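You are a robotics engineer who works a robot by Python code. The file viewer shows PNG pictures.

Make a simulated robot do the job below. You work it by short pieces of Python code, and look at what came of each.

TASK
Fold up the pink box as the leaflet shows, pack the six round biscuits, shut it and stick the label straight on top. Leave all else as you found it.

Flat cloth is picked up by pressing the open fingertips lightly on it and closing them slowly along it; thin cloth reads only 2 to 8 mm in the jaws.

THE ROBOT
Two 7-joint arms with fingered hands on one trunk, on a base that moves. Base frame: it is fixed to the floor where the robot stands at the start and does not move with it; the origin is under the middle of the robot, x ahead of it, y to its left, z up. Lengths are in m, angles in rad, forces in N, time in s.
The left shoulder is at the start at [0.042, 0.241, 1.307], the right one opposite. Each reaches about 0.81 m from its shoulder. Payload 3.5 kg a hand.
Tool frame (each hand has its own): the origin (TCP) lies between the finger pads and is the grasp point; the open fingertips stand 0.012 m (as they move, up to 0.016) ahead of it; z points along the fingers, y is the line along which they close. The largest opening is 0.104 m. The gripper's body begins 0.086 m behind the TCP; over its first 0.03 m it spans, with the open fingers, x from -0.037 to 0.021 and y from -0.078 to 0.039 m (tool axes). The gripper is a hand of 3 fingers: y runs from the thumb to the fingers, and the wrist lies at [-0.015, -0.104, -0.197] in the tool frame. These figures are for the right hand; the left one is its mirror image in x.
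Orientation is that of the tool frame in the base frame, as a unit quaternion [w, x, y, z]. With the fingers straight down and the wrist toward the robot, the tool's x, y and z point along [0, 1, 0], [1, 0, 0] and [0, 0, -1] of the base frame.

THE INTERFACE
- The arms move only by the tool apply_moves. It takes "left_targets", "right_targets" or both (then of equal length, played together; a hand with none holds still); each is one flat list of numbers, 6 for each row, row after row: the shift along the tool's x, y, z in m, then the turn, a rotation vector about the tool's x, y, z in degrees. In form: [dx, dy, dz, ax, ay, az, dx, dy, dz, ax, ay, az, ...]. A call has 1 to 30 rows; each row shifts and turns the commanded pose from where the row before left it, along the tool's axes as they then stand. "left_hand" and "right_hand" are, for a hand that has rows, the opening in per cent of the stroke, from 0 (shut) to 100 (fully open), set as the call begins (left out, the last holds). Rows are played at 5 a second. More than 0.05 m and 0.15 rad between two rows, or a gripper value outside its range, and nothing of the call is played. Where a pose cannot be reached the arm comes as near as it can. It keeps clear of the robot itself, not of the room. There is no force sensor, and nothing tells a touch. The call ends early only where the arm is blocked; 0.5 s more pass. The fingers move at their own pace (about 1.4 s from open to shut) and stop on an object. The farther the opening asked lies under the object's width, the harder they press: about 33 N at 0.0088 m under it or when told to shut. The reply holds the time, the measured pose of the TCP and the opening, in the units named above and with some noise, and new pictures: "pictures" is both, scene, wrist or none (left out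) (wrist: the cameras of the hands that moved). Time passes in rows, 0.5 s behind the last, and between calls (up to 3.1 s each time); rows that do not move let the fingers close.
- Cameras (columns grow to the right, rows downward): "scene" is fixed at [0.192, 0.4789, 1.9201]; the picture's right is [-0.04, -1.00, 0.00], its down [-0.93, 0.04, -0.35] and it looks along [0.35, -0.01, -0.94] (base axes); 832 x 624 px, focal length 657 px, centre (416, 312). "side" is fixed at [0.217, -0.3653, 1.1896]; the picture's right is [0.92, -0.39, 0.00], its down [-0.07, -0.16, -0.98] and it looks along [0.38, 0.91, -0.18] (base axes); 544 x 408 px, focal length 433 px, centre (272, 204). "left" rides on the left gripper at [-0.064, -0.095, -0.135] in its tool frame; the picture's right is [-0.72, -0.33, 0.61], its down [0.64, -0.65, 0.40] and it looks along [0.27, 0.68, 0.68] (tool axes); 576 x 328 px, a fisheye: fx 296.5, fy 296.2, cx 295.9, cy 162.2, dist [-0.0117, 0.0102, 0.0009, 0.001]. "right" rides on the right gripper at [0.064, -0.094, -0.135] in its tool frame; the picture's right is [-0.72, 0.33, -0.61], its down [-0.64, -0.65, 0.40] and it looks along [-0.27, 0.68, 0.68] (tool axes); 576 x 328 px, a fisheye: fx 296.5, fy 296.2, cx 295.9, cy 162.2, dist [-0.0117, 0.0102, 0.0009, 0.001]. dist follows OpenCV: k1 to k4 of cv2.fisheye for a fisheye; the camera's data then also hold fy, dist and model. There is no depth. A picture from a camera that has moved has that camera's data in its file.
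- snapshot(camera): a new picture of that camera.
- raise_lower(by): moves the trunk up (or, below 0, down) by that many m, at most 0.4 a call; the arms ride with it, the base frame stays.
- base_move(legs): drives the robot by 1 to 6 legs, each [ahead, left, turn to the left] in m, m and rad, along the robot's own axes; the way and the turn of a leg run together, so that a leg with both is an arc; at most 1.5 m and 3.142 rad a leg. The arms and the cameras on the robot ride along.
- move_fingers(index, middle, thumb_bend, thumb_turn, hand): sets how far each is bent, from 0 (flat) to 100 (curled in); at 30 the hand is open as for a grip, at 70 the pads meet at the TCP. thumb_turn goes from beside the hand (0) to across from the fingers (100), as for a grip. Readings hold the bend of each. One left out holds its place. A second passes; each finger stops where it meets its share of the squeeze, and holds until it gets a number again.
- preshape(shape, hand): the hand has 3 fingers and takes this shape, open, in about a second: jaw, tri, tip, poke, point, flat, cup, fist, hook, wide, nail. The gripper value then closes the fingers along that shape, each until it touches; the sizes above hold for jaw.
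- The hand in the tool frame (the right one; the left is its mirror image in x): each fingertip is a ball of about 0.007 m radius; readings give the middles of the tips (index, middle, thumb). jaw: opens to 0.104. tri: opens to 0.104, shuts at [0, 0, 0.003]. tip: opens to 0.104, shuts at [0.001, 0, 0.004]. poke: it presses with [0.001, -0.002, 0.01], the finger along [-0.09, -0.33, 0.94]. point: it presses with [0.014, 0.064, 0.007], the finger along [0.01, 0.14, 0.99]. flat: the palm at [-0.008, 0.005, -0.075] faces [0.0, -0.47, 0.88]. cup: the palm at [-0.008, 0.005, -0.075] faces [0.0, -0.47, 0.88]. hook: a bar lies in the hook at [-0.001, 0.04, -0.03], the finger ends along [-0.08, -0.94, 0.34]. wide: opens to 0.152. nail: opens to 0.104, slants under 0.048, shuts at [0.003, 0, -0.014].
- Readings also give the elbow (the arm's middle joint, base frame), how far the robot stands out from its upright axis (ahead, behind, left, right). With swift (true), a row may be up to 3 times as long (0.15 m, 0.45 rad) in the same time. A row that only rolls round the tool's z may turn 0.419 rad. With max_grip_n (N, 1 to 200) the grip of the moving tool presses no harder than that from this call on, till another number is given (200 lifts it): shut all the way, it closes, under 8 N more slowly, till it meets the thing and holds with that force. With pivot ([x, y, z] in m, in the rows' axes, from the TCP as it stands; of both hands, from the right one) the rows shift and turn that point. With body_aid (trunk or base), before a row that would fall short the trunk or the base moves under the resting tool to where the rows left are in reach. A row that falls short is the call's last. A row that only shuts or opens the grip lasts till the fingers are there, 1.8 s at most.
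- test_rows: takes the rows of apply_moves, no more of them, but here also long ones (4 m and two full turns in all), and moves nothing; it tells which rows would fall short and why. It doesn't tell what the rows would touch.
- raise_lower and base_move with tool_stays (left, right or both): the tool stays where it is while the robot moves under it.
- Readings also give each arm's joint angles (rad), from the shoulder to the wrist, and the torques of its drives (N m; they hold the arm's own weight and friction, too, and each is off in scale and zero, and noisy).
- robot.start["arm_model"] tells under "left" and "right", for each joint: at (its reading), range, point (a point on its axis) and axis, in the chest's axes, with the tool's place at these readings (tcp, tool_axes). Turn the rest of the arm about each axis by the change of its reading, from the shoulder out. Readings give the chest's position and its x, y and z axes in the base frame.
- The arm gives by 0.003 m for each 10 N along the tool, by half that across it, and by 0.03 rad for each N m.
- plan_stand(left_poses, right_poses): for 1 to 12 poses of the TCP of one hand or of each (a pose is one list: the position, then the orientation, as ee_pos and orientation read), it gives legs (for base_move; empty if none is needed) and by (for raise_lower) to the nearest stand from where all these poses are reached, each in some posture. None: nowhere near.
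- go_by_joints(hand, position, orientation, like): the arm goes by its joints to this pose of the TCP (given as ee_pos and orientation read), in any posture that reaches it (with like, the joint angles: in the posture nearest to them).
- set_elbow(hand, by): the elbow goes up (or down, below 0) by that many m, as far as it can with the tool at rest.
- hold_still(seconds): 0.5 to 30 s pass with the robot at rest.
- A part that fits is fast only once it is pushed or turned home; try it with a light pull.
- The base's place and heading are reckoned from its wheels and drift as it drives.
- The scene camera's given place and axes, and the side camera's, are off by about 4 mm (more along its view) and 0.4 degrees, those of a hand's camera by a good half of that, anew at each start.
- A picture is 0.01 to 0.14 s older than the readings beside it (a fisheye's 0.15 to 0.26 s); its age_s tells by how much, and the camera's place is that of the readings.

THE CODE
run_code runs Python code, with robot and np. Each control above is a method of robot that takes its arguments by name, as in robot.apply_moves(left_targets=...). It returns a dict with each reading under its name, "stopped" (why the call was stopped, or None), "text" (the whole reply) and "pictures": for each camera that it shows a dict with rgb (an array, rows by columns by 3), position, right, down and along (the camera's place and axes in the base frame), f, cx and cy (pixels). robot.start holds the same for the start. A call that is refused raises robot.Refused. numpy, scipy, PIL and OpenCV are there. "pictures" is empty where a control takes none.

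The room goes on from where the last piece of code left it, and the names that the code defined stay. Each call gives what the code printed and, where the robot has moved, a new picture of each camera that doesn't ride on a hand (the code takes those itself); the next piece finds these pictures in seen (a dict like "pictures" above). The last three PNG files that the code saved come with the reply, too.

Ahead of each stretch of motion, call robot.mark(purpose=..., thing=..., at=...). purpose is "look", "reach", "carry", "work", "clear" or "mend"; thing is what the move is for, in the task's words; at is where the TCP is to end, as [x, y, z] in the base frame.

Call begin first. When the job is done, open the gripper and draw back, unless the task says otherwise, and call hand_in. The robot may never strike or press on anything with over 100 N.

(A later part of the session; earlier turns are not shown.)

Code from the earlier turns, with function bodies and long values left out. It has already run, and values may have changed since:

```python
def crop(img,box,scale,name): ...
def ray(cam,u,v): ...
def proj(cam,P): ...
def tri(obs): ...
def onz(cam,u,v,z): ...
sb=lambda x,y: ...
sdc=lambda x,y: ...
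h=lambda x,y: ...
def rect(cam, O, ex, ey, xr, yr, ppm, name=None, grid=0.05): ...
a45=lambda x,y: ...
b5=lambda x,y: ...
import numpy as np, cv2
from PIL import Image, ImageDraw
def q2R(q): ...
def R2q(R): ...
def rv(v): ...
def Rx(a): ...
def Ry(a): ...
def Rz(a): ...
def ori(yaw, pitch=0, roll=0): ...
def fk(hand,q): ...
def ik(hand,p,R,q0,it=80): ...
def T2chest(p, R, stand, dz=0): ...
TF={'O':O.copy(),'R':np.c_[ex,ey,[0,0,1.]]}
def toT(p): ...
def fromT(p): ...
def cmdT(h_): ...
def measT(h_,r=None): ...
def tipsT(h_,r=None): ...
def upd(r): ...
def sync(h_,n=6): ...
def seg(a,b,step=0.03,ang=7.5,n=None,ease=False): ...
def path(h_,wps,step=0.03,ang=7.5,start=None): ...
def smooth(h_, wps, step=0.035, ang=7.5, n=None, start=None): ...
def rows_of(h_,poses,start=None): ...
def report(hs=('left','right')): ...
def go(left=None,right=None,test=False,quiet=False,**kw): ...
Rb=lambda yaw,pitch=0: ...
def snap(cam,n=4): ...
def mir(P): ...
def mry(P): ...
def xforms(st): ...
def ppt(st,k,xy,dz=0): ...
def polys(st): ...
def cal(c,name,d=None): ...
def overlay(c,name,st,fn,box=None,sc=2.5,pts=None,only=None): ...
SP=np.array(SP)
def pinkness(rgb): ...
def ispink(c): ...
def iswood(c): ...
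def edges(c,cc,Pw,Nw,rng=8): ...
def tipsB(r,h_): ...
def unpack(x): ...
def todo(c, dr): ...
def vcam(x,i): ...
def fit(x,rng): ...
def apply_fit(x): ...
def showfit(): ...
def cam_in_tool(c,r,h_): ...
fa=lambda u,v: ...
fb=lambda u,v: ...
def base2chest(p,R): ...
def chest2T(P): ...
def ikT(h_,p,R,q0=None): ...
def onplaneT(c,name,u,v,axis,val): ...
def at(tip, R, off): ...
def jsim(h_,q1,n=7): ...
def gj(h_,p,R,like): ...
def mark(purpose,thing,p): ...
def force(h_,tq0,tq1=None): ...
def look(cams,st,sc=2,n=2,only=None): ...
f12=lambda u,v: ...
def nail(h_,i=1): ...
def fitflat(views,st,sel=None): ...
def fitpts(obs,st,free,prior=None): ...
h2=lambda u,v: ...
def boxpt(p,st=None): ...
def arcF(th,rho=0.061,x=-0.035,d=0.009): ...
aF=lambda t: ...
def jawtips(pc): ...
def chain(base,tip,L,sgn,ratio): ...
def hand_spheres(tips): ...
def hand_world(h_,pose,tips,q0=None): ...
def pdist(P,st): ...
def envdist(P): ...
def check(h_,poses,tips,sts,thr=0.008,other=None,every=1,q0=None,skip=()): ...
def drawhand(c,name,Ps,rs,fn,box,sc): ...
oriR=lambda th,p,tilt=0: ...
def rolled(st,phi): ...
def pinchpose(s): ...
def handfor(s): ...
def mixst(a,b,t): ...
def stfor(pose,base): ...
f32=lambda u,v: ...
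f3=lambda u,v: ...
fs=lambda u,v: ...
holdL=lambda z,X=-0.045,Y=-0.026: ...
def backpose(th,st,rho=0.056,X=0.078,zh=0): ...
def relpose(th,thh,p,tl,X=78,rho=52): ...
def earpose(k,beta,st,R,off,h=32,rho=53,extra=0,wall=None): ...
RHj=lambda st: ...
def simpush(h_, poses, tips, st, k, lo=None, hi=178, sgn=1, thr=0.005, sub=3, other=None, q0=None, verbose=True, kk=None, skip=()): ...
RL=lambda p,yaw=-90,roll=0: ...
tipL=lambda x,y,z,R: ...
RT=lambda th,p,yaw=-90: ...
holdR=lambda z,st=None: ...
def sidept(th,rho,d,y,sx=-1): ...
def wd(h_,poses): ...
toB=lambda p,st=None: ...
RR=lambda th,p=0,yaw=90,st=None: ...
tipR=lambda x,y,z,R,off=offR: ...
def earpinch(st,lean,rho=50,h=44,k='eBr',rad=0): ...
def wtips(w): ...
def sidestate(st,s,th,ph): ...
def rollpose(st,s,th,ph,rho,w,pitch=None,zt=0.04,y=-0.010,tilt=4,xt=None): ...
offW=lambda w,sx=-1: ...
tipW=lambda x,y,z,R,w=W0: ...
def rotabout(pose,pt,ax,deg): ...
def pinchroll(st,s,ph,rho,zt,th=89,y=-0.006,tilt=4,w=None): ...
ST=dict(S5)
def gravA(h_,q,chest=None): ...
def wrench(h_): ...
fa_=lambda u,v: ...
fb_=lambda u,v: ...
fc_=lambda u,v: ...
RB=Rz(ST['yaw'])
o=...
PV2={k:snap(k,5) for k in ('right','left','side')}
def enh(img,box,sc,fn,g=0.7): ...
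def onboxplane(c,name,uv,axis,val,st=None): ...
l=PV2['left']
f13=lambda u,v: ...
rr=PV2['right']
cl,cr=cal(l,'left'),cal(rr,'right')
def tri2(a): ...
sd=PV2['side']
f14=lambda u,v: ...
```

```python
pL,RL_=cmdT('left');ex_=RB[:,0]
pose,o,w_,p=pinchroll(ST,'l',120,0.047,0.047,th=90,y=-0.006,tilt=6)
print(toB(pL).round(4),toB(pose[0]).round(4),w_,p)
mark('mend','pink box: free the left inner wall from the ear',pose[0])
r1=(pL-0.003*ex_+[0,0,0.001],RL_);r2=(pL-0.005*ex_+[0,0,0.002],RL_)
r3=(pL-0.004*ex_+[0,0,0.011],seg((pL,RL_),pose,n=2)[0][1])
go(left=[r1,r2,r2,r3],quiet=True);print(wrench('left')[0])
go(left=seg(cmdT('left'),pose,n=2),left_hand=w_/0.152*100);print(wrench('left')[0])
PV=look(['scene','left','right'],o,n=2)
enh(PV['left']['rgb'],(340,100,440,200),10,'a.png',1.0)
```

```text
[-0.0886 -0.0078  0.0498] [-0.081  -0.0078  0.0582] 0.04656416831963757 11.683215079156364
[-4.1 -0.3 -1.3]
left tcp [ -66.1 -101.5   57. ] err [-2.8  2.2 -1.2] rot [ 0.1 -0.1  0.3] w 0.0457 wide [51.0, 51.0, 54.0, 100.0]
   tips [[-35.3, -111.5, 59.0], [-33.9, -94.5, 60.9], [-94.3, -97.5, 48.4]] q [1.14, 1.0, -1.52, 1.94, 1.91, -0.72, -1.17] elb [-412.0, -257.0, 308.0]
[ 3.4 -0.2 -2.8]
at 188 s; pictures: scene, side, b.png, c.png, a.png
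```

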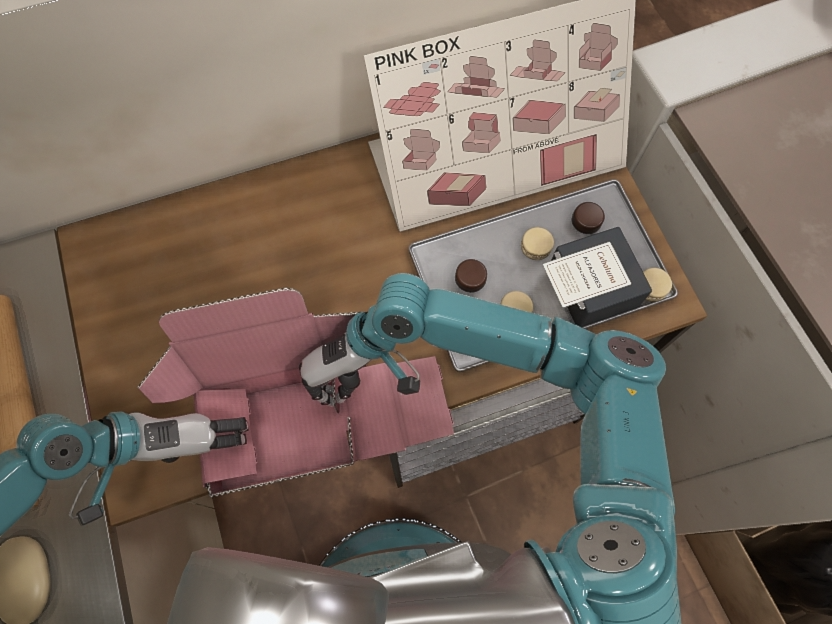

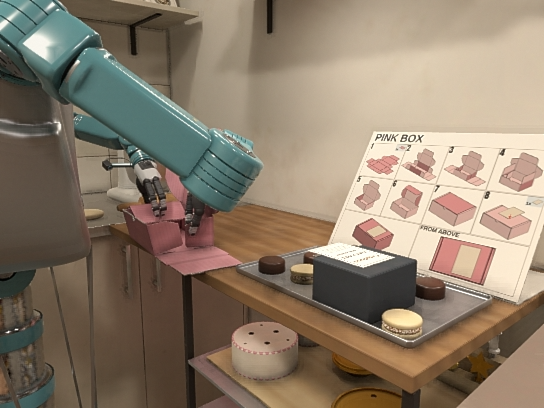

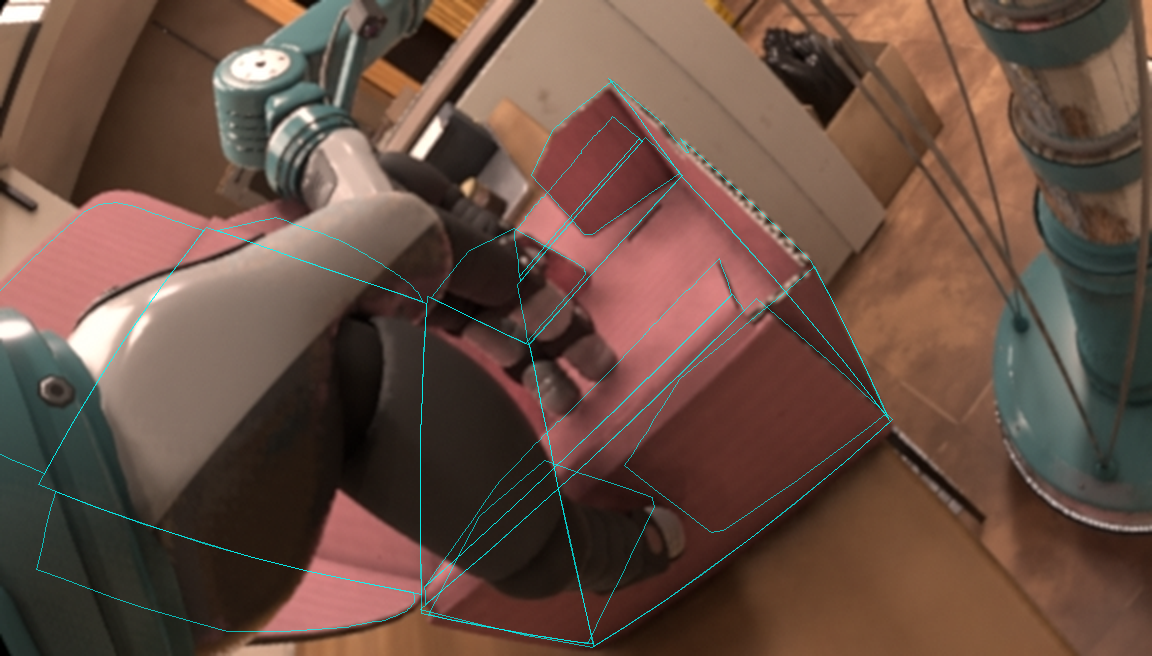

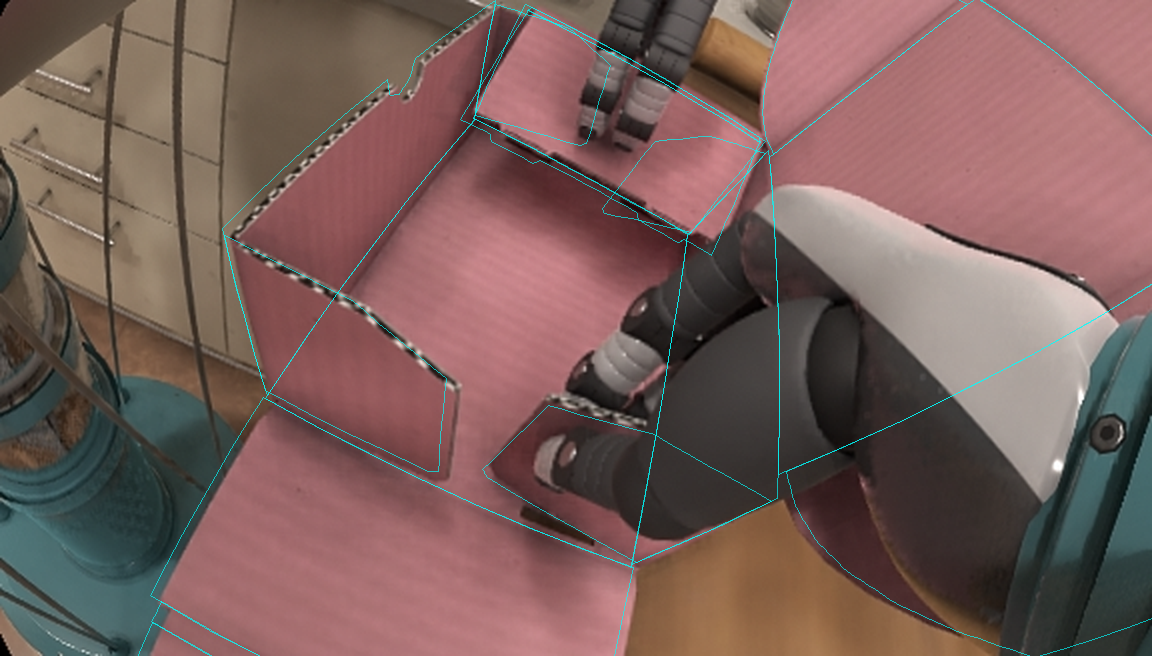

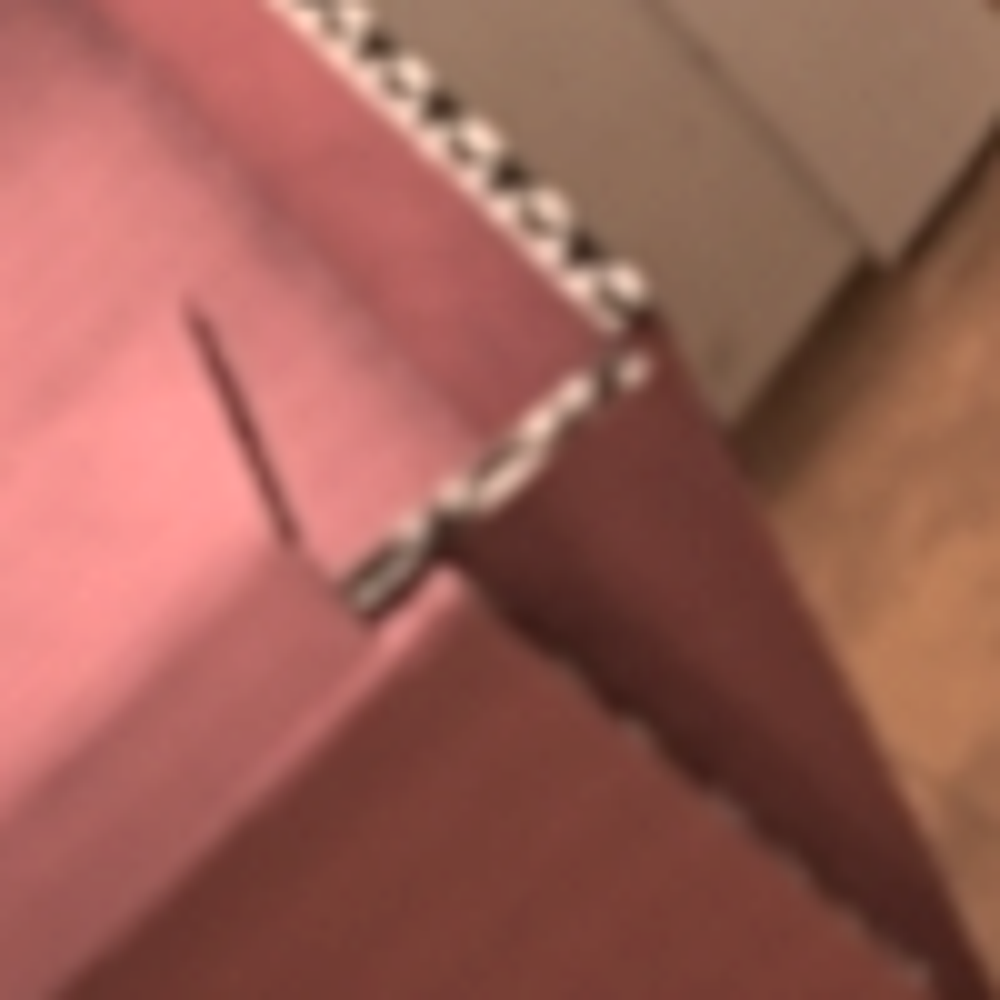

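```python
mark('work','pink box: roll the left inner wall down',boxpt([-0.097,0,0.04]))
DX=0.004*ex_
pL,RL_=cmdT('left')
go(left=[(pL+DX+[0,0,0.001],RL_)],quiet=True);print(wrench('left')[0],[toB(t).round(4) for t in tipsT('left')])
c1=snap('left',2);overlay(c1,'left',o,'a.png',box=(340,100,460,220),sc=7,only=['F','eFl','Ol','Rl','Il'])
for ph,rho,zt in ((134,0.047,0.046),(148,0.046,0.043)):
    pose,o,w_,p=pinchroll(ST,'l',ph,rho,zt,th=90,y=-0.006,tilt=6);pose=(pose[0]+DX*0.8,pose[1])
    sg=seg(cmdT('left'),pose,n=5);go(left=[sg[2],sg[4]],left_hand=(w_-0.001)/0.152*100)
    f=wrench('left')[0];print(ph,round(w_,4),f)
    if np.linalg.norm(f)>10: break
PV={k:snap(k,2) for k in ('scene','left','right')}
overlay(PV['left'],'left',o,'b.png',sc=2);overlay(PV['right'],'right',o,'c.png',sc=2)
```

```text
[ 6.2  0.6 -1.5] [array([-0.0477, -0.0143,  0.0599]), array([-0.0497,  0.0024,  0.0623]), array([-0.1075, -0.0085,  0.0504])]
left tcp [ -63.6 -104.3   53.3] err [-1.6 -0.5  0.8] rot [ 0.3 -0.1  0.1] w 0.0383 wide [56.0, 56.0, 55.0, 100.0]
   tips [[-39.7, -112.7, 50.5], [-36.5, -96.9, 53.7], [-88.0, -101.9, 50.4]] q [1.26, 0.95, -1.64, 1.99, 1.68, -0.73, -0.89] elb [-403.0, -242.0, 319.0]
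134 0.04 [ 4.4  0.3 -4.2]
left tcp [ -63.3 -104.6   53.4] err [ 2.3 -1.3  6.5] rot [ 0.3 -1.5 -0.1] w 0.0342 wide [57.0, 57.0, 57.0, 100.0]
   tips [[-39.5, -112.7, 48.9], [-37.8, -96.9, 51.6], [-87.9, -102.2, 50.8]] q [1.3, 0.92, -1.67, 2.02, 1.57, -0.77, -0.76] elb [-399.0, -234.0, 323.0]
148 0.0318 [ -1.9   1.2 -14.3]
at 190 s; pictures: scene, side, a.png, b.png, c.png
```

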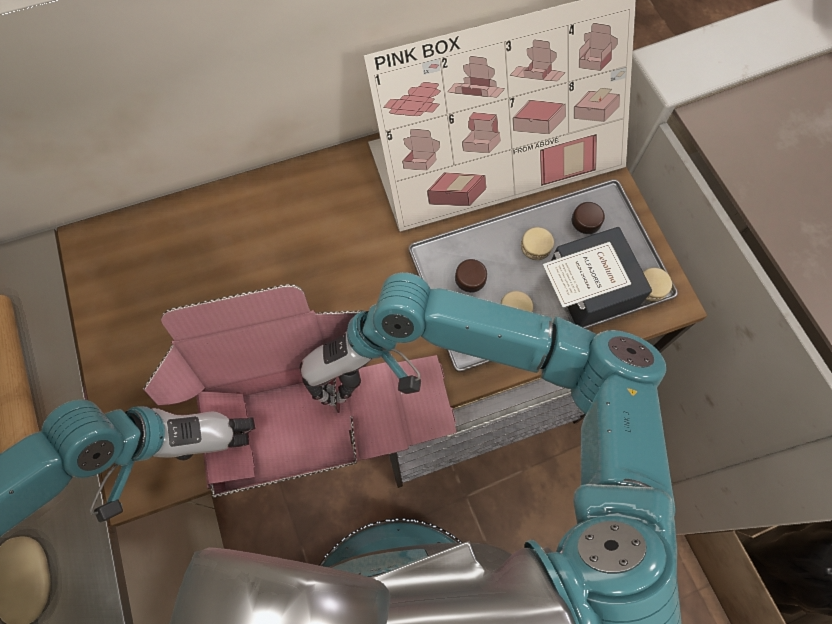

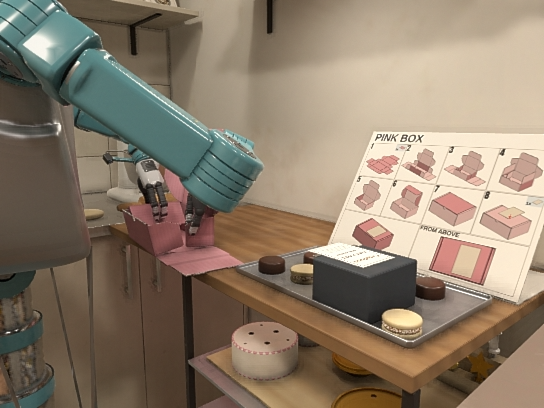

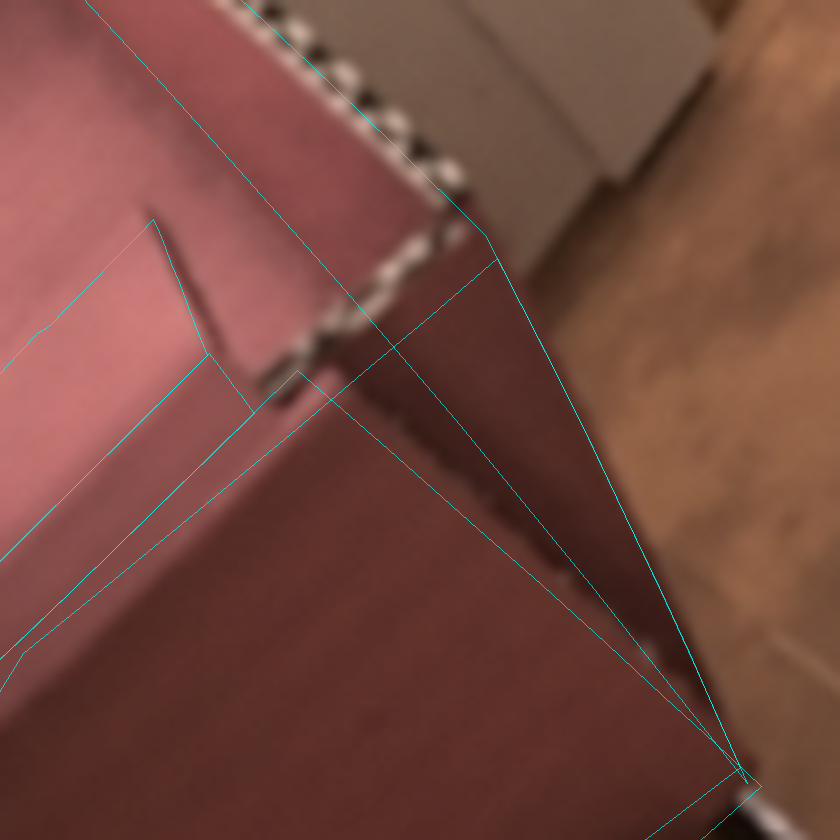

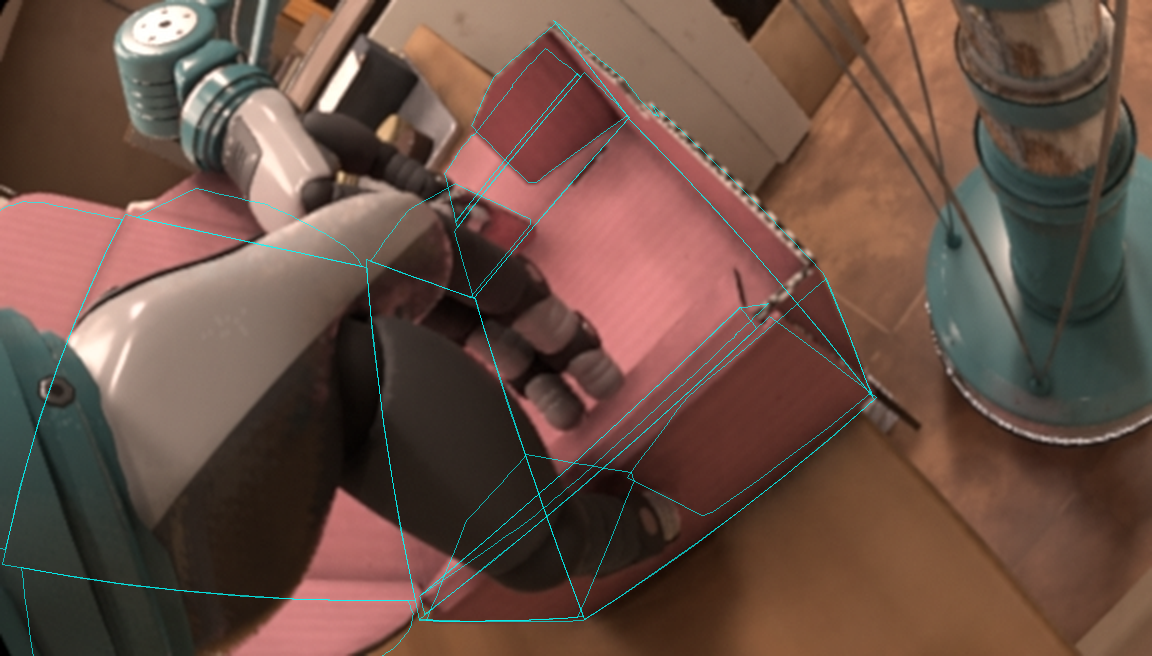

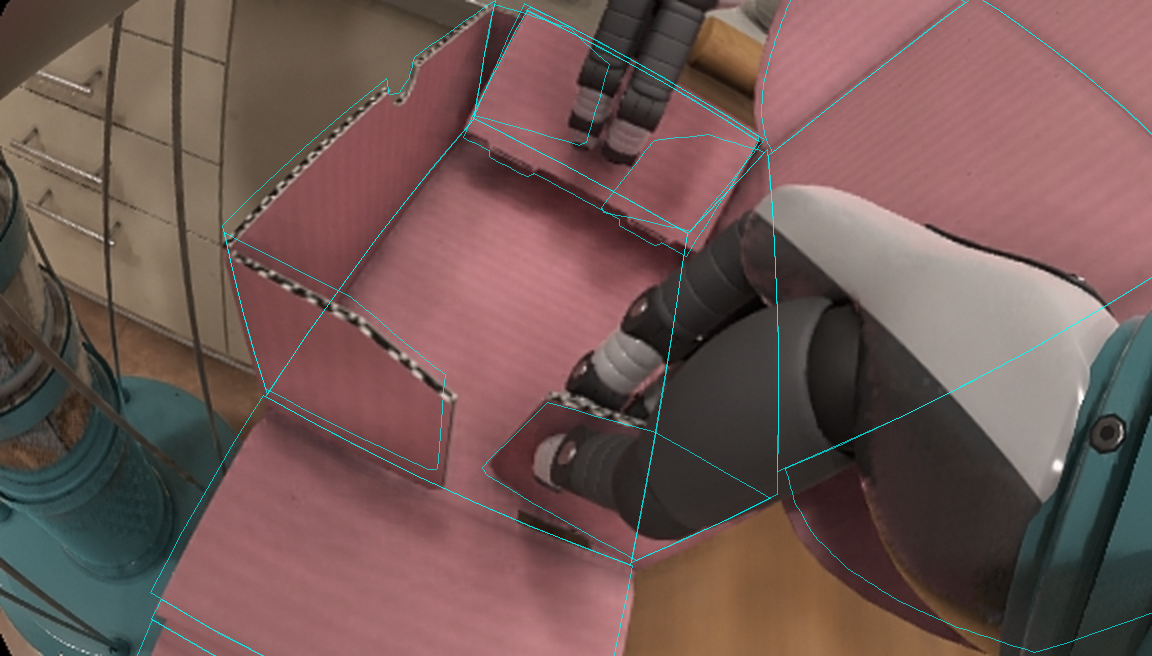

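```python
PV2={k:snap(k,6) for k in ('right','left','scene')}
enh(PV2['right']['rgb'],(235,0,285,40),22,'a.png',0.7);enh(PV2['right']['rgb'],(345,50,405,110),16,'b.png',0.7);enh(PV2['scene']['rgb'],(180,370,270,510),7,'c.png',0.7)
```

```text
at 190 s; pictures: a.png, b.png, c.png
```

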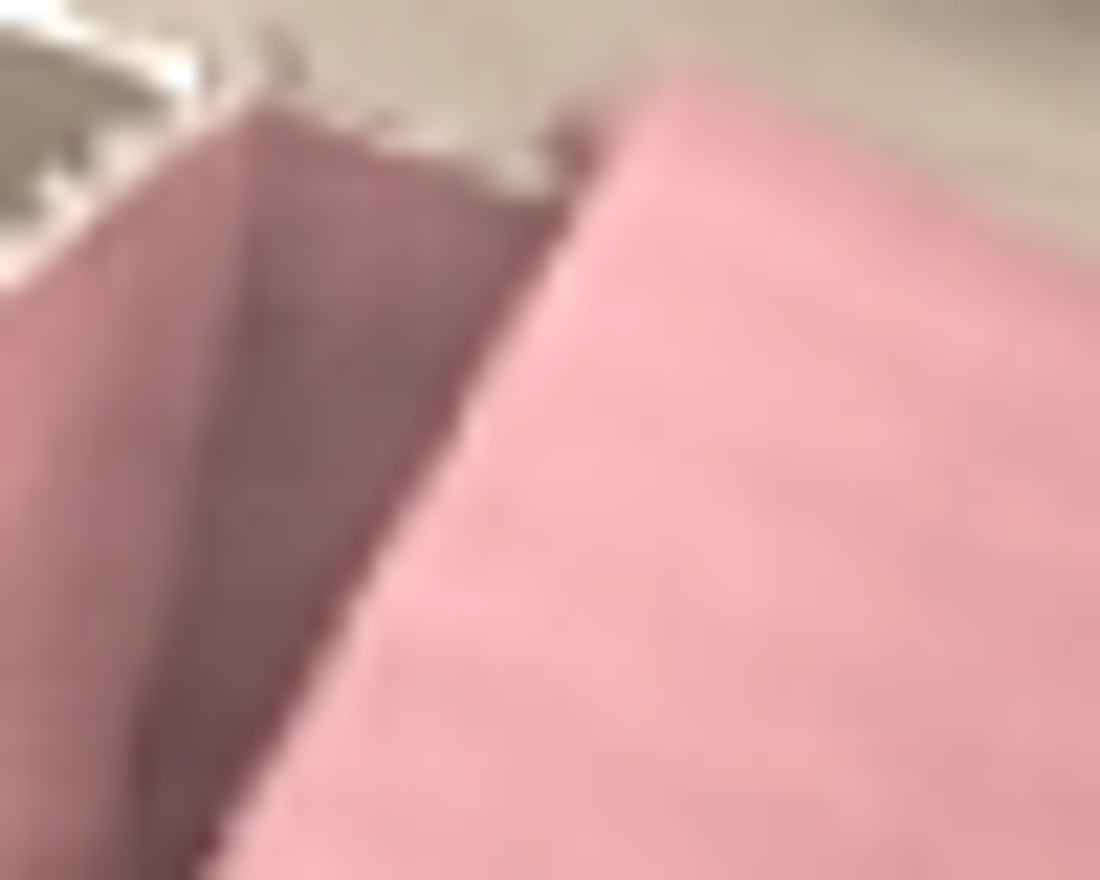

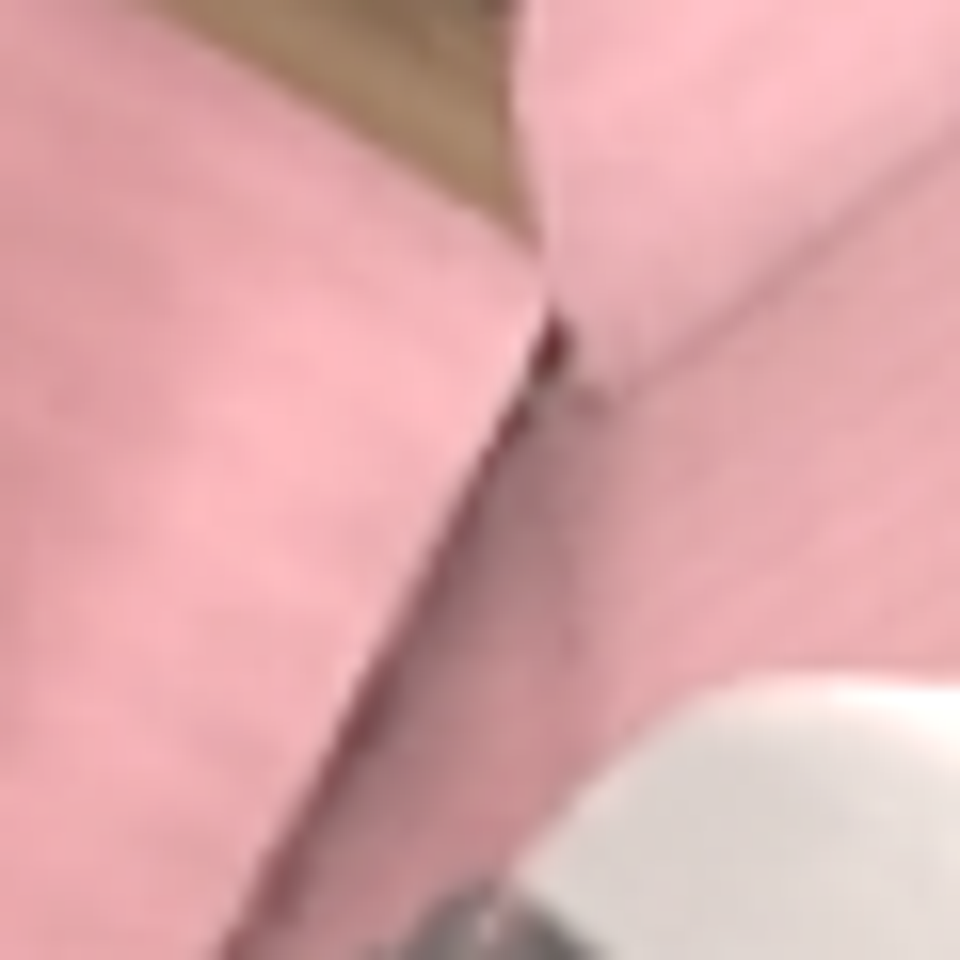

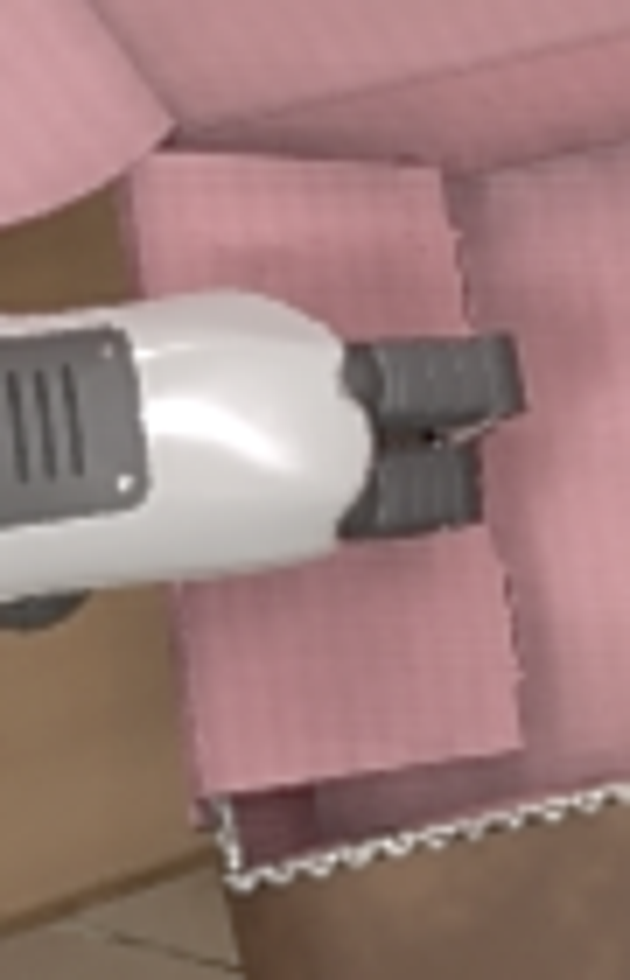

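```python
c=PV2['scene'];overlay(c,'scene',ST,'a.png',box=(60,150,460,550),sc=2.4)
f7=lambda u,v:(180+u/7-.5,370+v/7-.5);f22=lambda u,v:(235+u/22-.5,v/22-.5)
rr=PV2['right']
sel=np.array([(p[0]>0.11 and abs(p[1])<0.075) for p in SP])
S5=fitflat({'scene':c},ST,sel)
obs=[(c,'scene','F',(-100.7,-142.7),f7(235,880)),(rr,'right','F',(-100.7,-142.7),f22(262,90)),(PV['right'],'right','F',(100.7,-142.7),h2(229,247)),(PV['left'],'left','F',(-100.7,-142.7),h2(816,262)),(PV['left'],'left','Ol',(-102,-70.8),h2(873,393))]
fitpts(obs,S5,['x','y','yaw','F'])
for nm,uv,x in (('F',(262,90),-0.1007),('ear',(545,185),-0.101),('outer',(570,100),-0.107),('ridge end',(685,55),-0.103)): print(nm,(onboxplane(rr,'right',f22(*uv),0,x,S5)*1000).round(1))
for nm,uv,z in (('F',(235,880),0.0711),('ear',(222,795),0.073),('outer',(197,825),0.0755),('ridge end',(205,795),0.079),('ridge end back',(135,155),0.079),('tip',(520,748),0.03)): print(nm,(onboxplane(c,'scene',f7(*uv),2,z,S5)*1000).round(1))
```

```text
fit [  22.85 -106.43   -6.26] 13 0.08
{'x': 19.9, 'y': -102.7, 'yaw': -5.4, 'F': 77.4} res [-2.1  1.4 -0.9 -2.9  0.6 -0.9 -0.9  0.1 -1.9 -1.1]
F [-100.7  -81.3   69.3]
ear [-101.   -67.5   70.9]
outer [-107.   -69.2   72.9]
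ridge end [-103.   -64.6   78.9]
F [-99.7 -82.8  71.1]
ear [-99.7 -66.3  73. ]
outer [-104.5  -71.3   75.5]
ridge end [-101.3  -66.5   79. ]
ridge end back [-99.9  65.3  79. ]
tip [-50.  -63.4  30. ]
at 190 s; pictures: a.png
```

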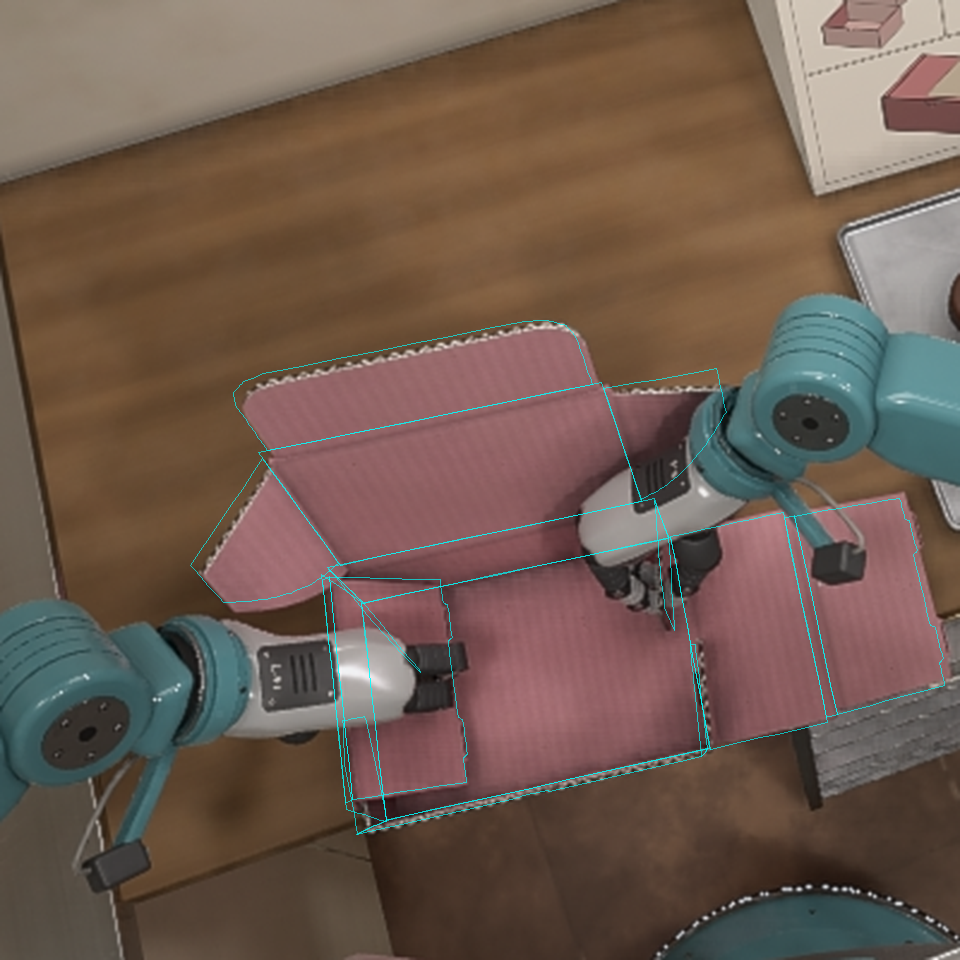

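```python
ST.update(x=22.3,y=-106.0,yaw=-6.1);RB=Rz(ST['yaw']);ex_=RB[:,0]
def pinchroll2(st,s,a1,slope,rho,zt,th=90,y=-0.004,tilt=6,dx=0.0):
    sx=-1 if s=='l' else 1;o=dict(st);o['O'+s]=th;o['R'+s]=a1;o['I'+s]=180+slope-th-a1
    F=toB(ppt(o,'I'+s,(sx*(184.5+rho*1000),0),-8.0),st);F[1]=y
    T=toB(ppt(o,'O'+s,(sx*(102+zt*1000),0),-8.3),st);T[1]=y
    d=F-T;D=np.linalg.norm(d);pitch=np.degrees(np.arctan2(d[2],abs(d[0])));w_=D-0.0145
    R=Rz(st['yaw'])@Rx(tilt)@ori(90*sx,pitch);tp=wtips(max(w_,0));off=(tp[:2].mean(0)+tp[2])/2*[sx,1,1]
    return at(boxpt((F+T)/2+[-sx*dx,0,0],st),R,off),o,w_,pitch
pose,o,w_,p=pinchroll2(ST,'l',48,31,0.046,0.063,th=90,dx=0.002)
print(toB(pose[0]).round(4),w_,p)
pL,RL_=cmdT('left');pR,R0=cmdT('right')
mid=(np.array([pL[0],pL[1],0.059])+0.001*ex_,RL_)
mark('mend','pink box: free the left inner wall from the ears',pose[0])
go(left=[mid,seg(mid,pose,n=2)[0],pose],right=[(pR+[0,0,-0.002],R0)],left_hand=w_/0.152*100)
print(wrench('left')[0],wrench('right')[0])
PV2={k:snap(k,4) for k in ('right','left','scene')}
overlay(PV2['left'],'left',o,'a.png',box=(340,100,470,230),sc=7,only=['F','eFl','Ol','Rl','Il']);overlay(PV2['right'],'right',o,'b.png',sc=2);enh(PV2['scene']['rgb'],(180,370,270,510),7,'c.png',0.7)
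```

```text
[-0.0794 -0.0058  0.0682] 0.0424049034626671 0.41853405003954414
left tcp [ -56.6 -103.9   66.8] err [ 0.7 -0.6 -1.4] rot [-0.1 -0.1  0.2] w 0.0456 wide [53.0, 54.0, 52.0, 100.0]
   tips [[-28.6, -112.3, 62.4], [-26.2, -95.4, 64.1], [-88.7, -99.9, 63.5]] q [1.32, 0.92, -1.64, 2.04, 1.6, -0.78, -0.74] elb [-399.0, -229.0, 325.0]
right tcp [109.1 -94.1  42.6] err [-3.1  1.1  9.7] rot [ 0.5  0.7 -0.1] w 0.0 wide [71.0, 72.0, 68.0, 100.0]
   tips [[104.7, -98.8, 40.7], [110.2, -81.2, 36.7], [117.3, -97.7, 39.7]] q [0.83, 0.6, -1.08, 1.79, 1.39, -1.1, -0.34] elb [452.0, -232.0, 212.0]
[2.1 0.4 0.2] [ -0.1  -0.  -22. ]
at 191 s; pictures: scene, side, a.png, b.png, c.png
```

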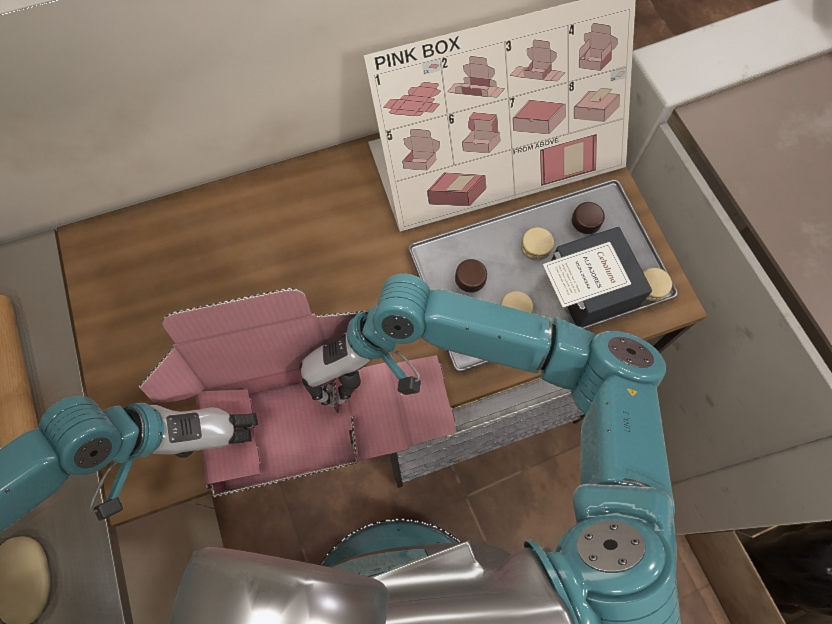

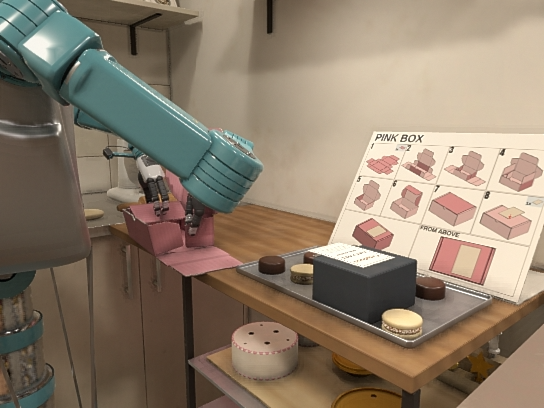

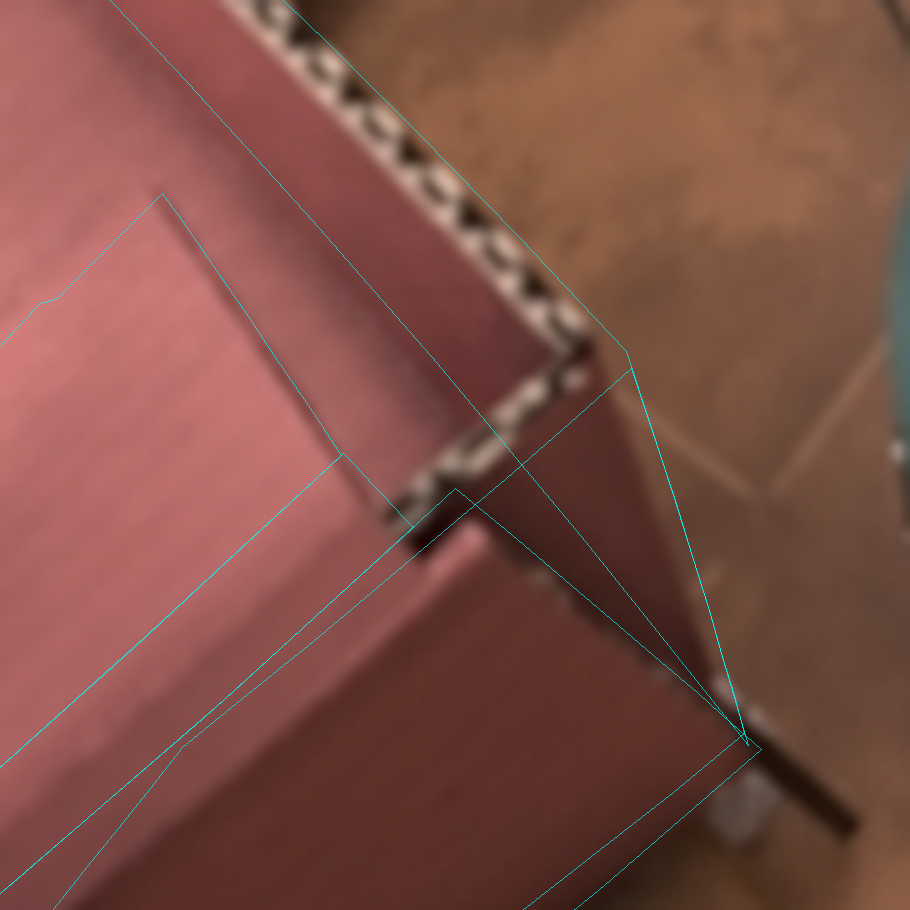

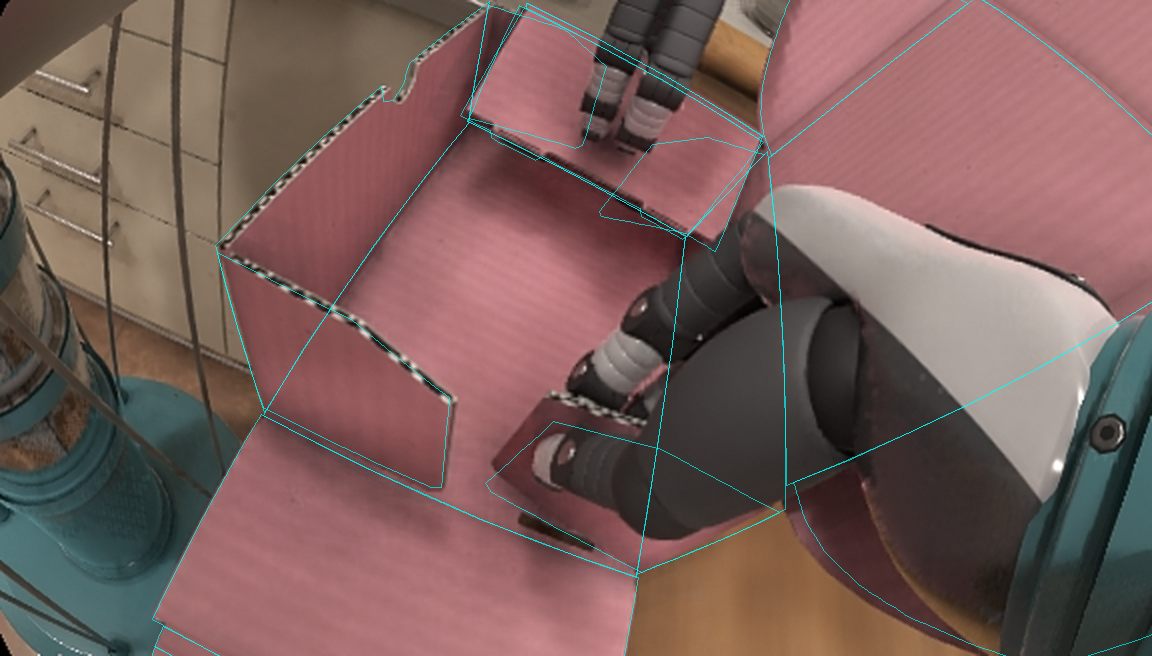

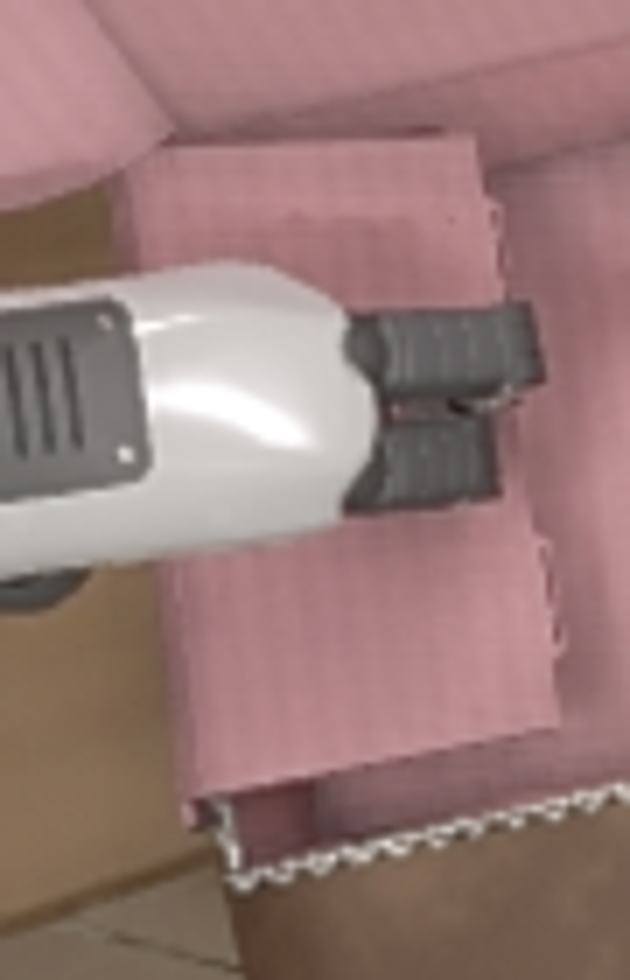

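```python
pL,RL_=cmdT('left')
go(left=[(pL+0.0025*ex_,RL_),(pL+0.0055*ex_,RL_)])
print(wrench('left')[0],wrench('right')[0],[toB(t).round(4) for t in tipsT('left')])
PV2={k:snap(k,4) for k in ('right','left','scene')}
overlay(PV2['left'],'left',o,'a.png',box=(340,100,470,230),sc=7,only=['F','eFl','Ol','Rl','Il']);overlay(PV2['left'],'left',o,'b.png',sc=2);enh(PV2['scene']['rgb'],(180,370,270,510),7,'c.png',0.7)
```

```text
left tcp [ -55.7 -103.4   66.9] err [-3.9  0.5 -1.3] rot [-0.3  0.1  0.3] w 0.0465 wide [53.0, 54.0, 50.0, 100.0]
   tips [[-27.7, -111.8, 62.4], [-25.4, -94.9, 64.0], [-90.5, -99.4, 63.5]] q [1.32, 0.92, -1.64, 2.04, 1.58, -0.78, -0.71] elb [-398.0, -232.0, 326.0]
[ 7.5  0.6 -0.2] [  0.2  -1.  -20.8] [array([-0.0491, -0.0111,  0.0624]), array([-0.0486,  0.006 ,  0.064 ]), array([-0.1128, -0.0055,  0.0635])]
at 192 s; pictures: scene, side, a.png, b.png, c.png
```

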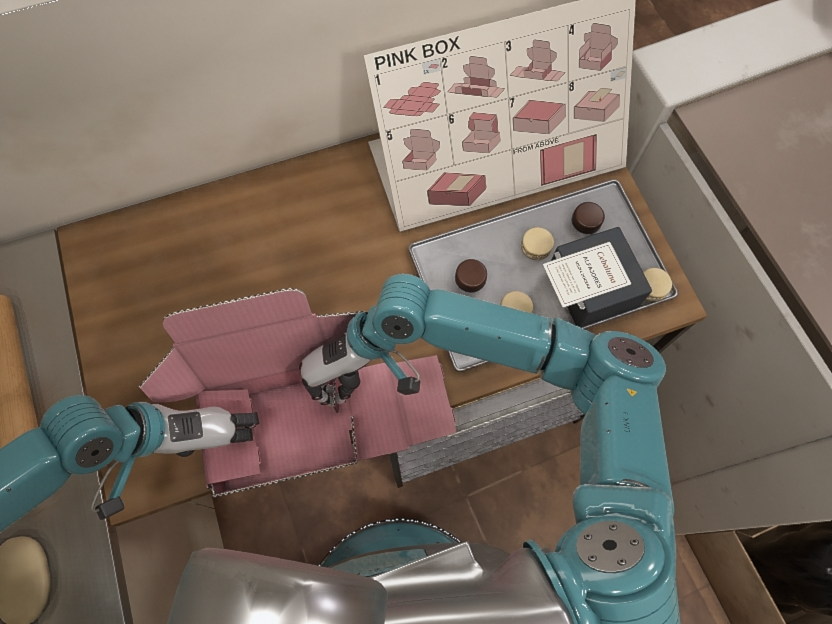

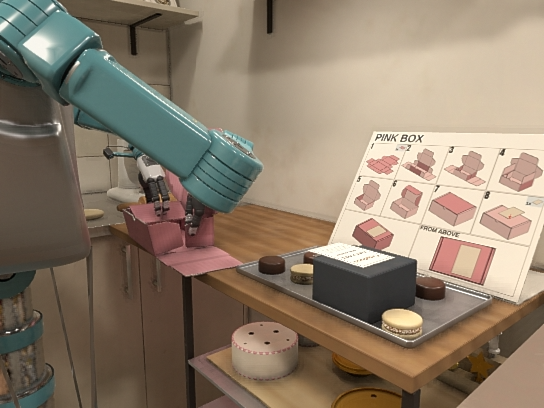

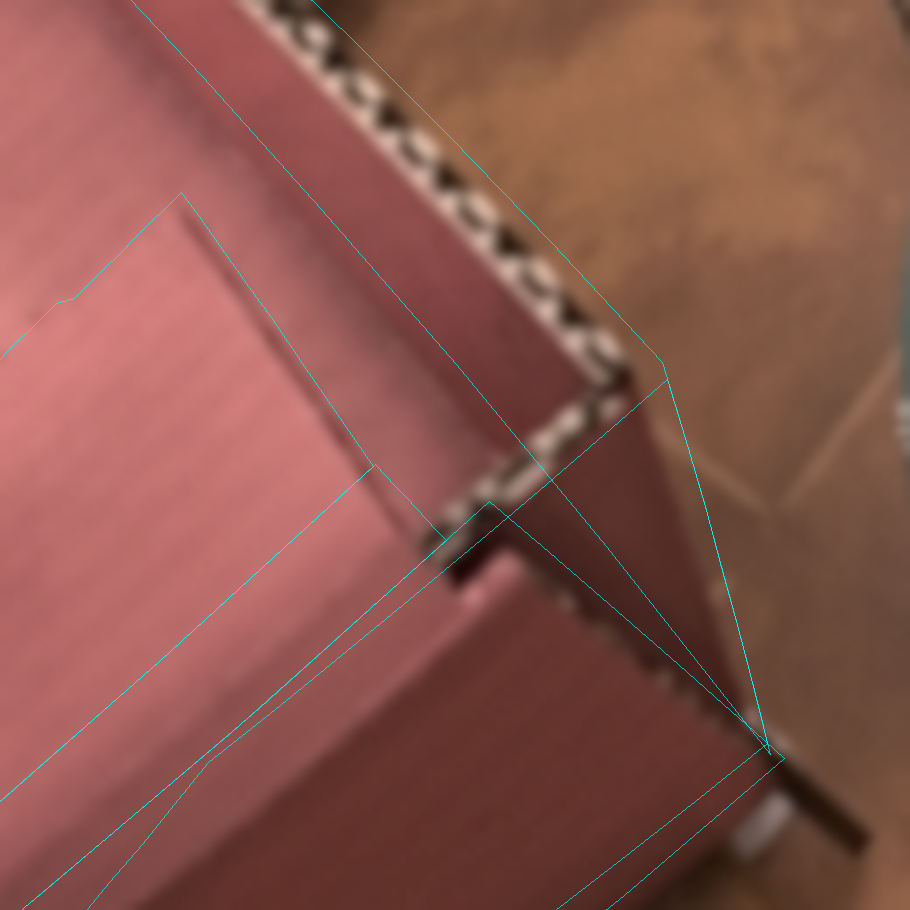

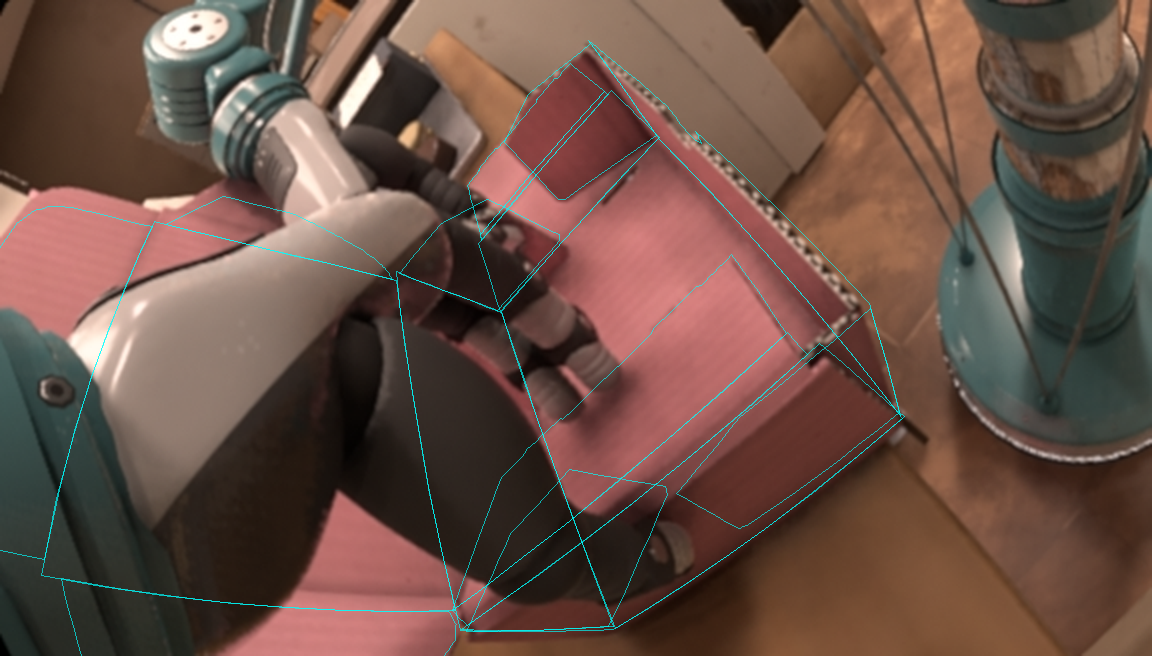

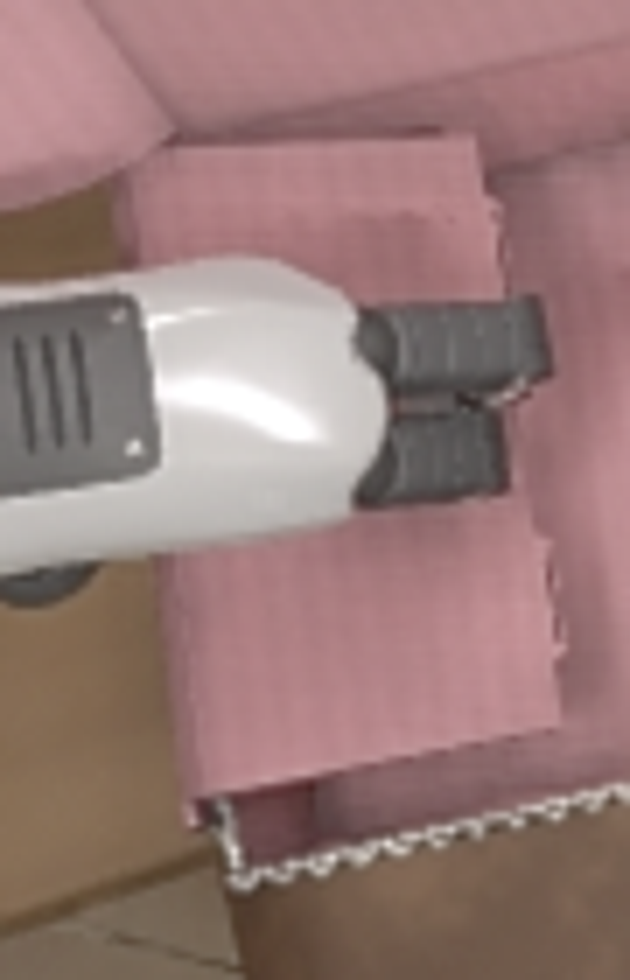

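```python
PV2={k:snap(k,8) for k in ('right','left','scene','side')}
enh(PV2['scene']['rgb'],(180,350,330,430),8,'a.png',1.3)
enh(PV2['left']['rgb'],(190,270,290,328),12,'b.png',0.8)
enh(PV2['right']['rgb'],(330,30,420,130),11,'c.png',1.2)
```

```text
at 192 s; pictures: a.png, b.png, c.png
```

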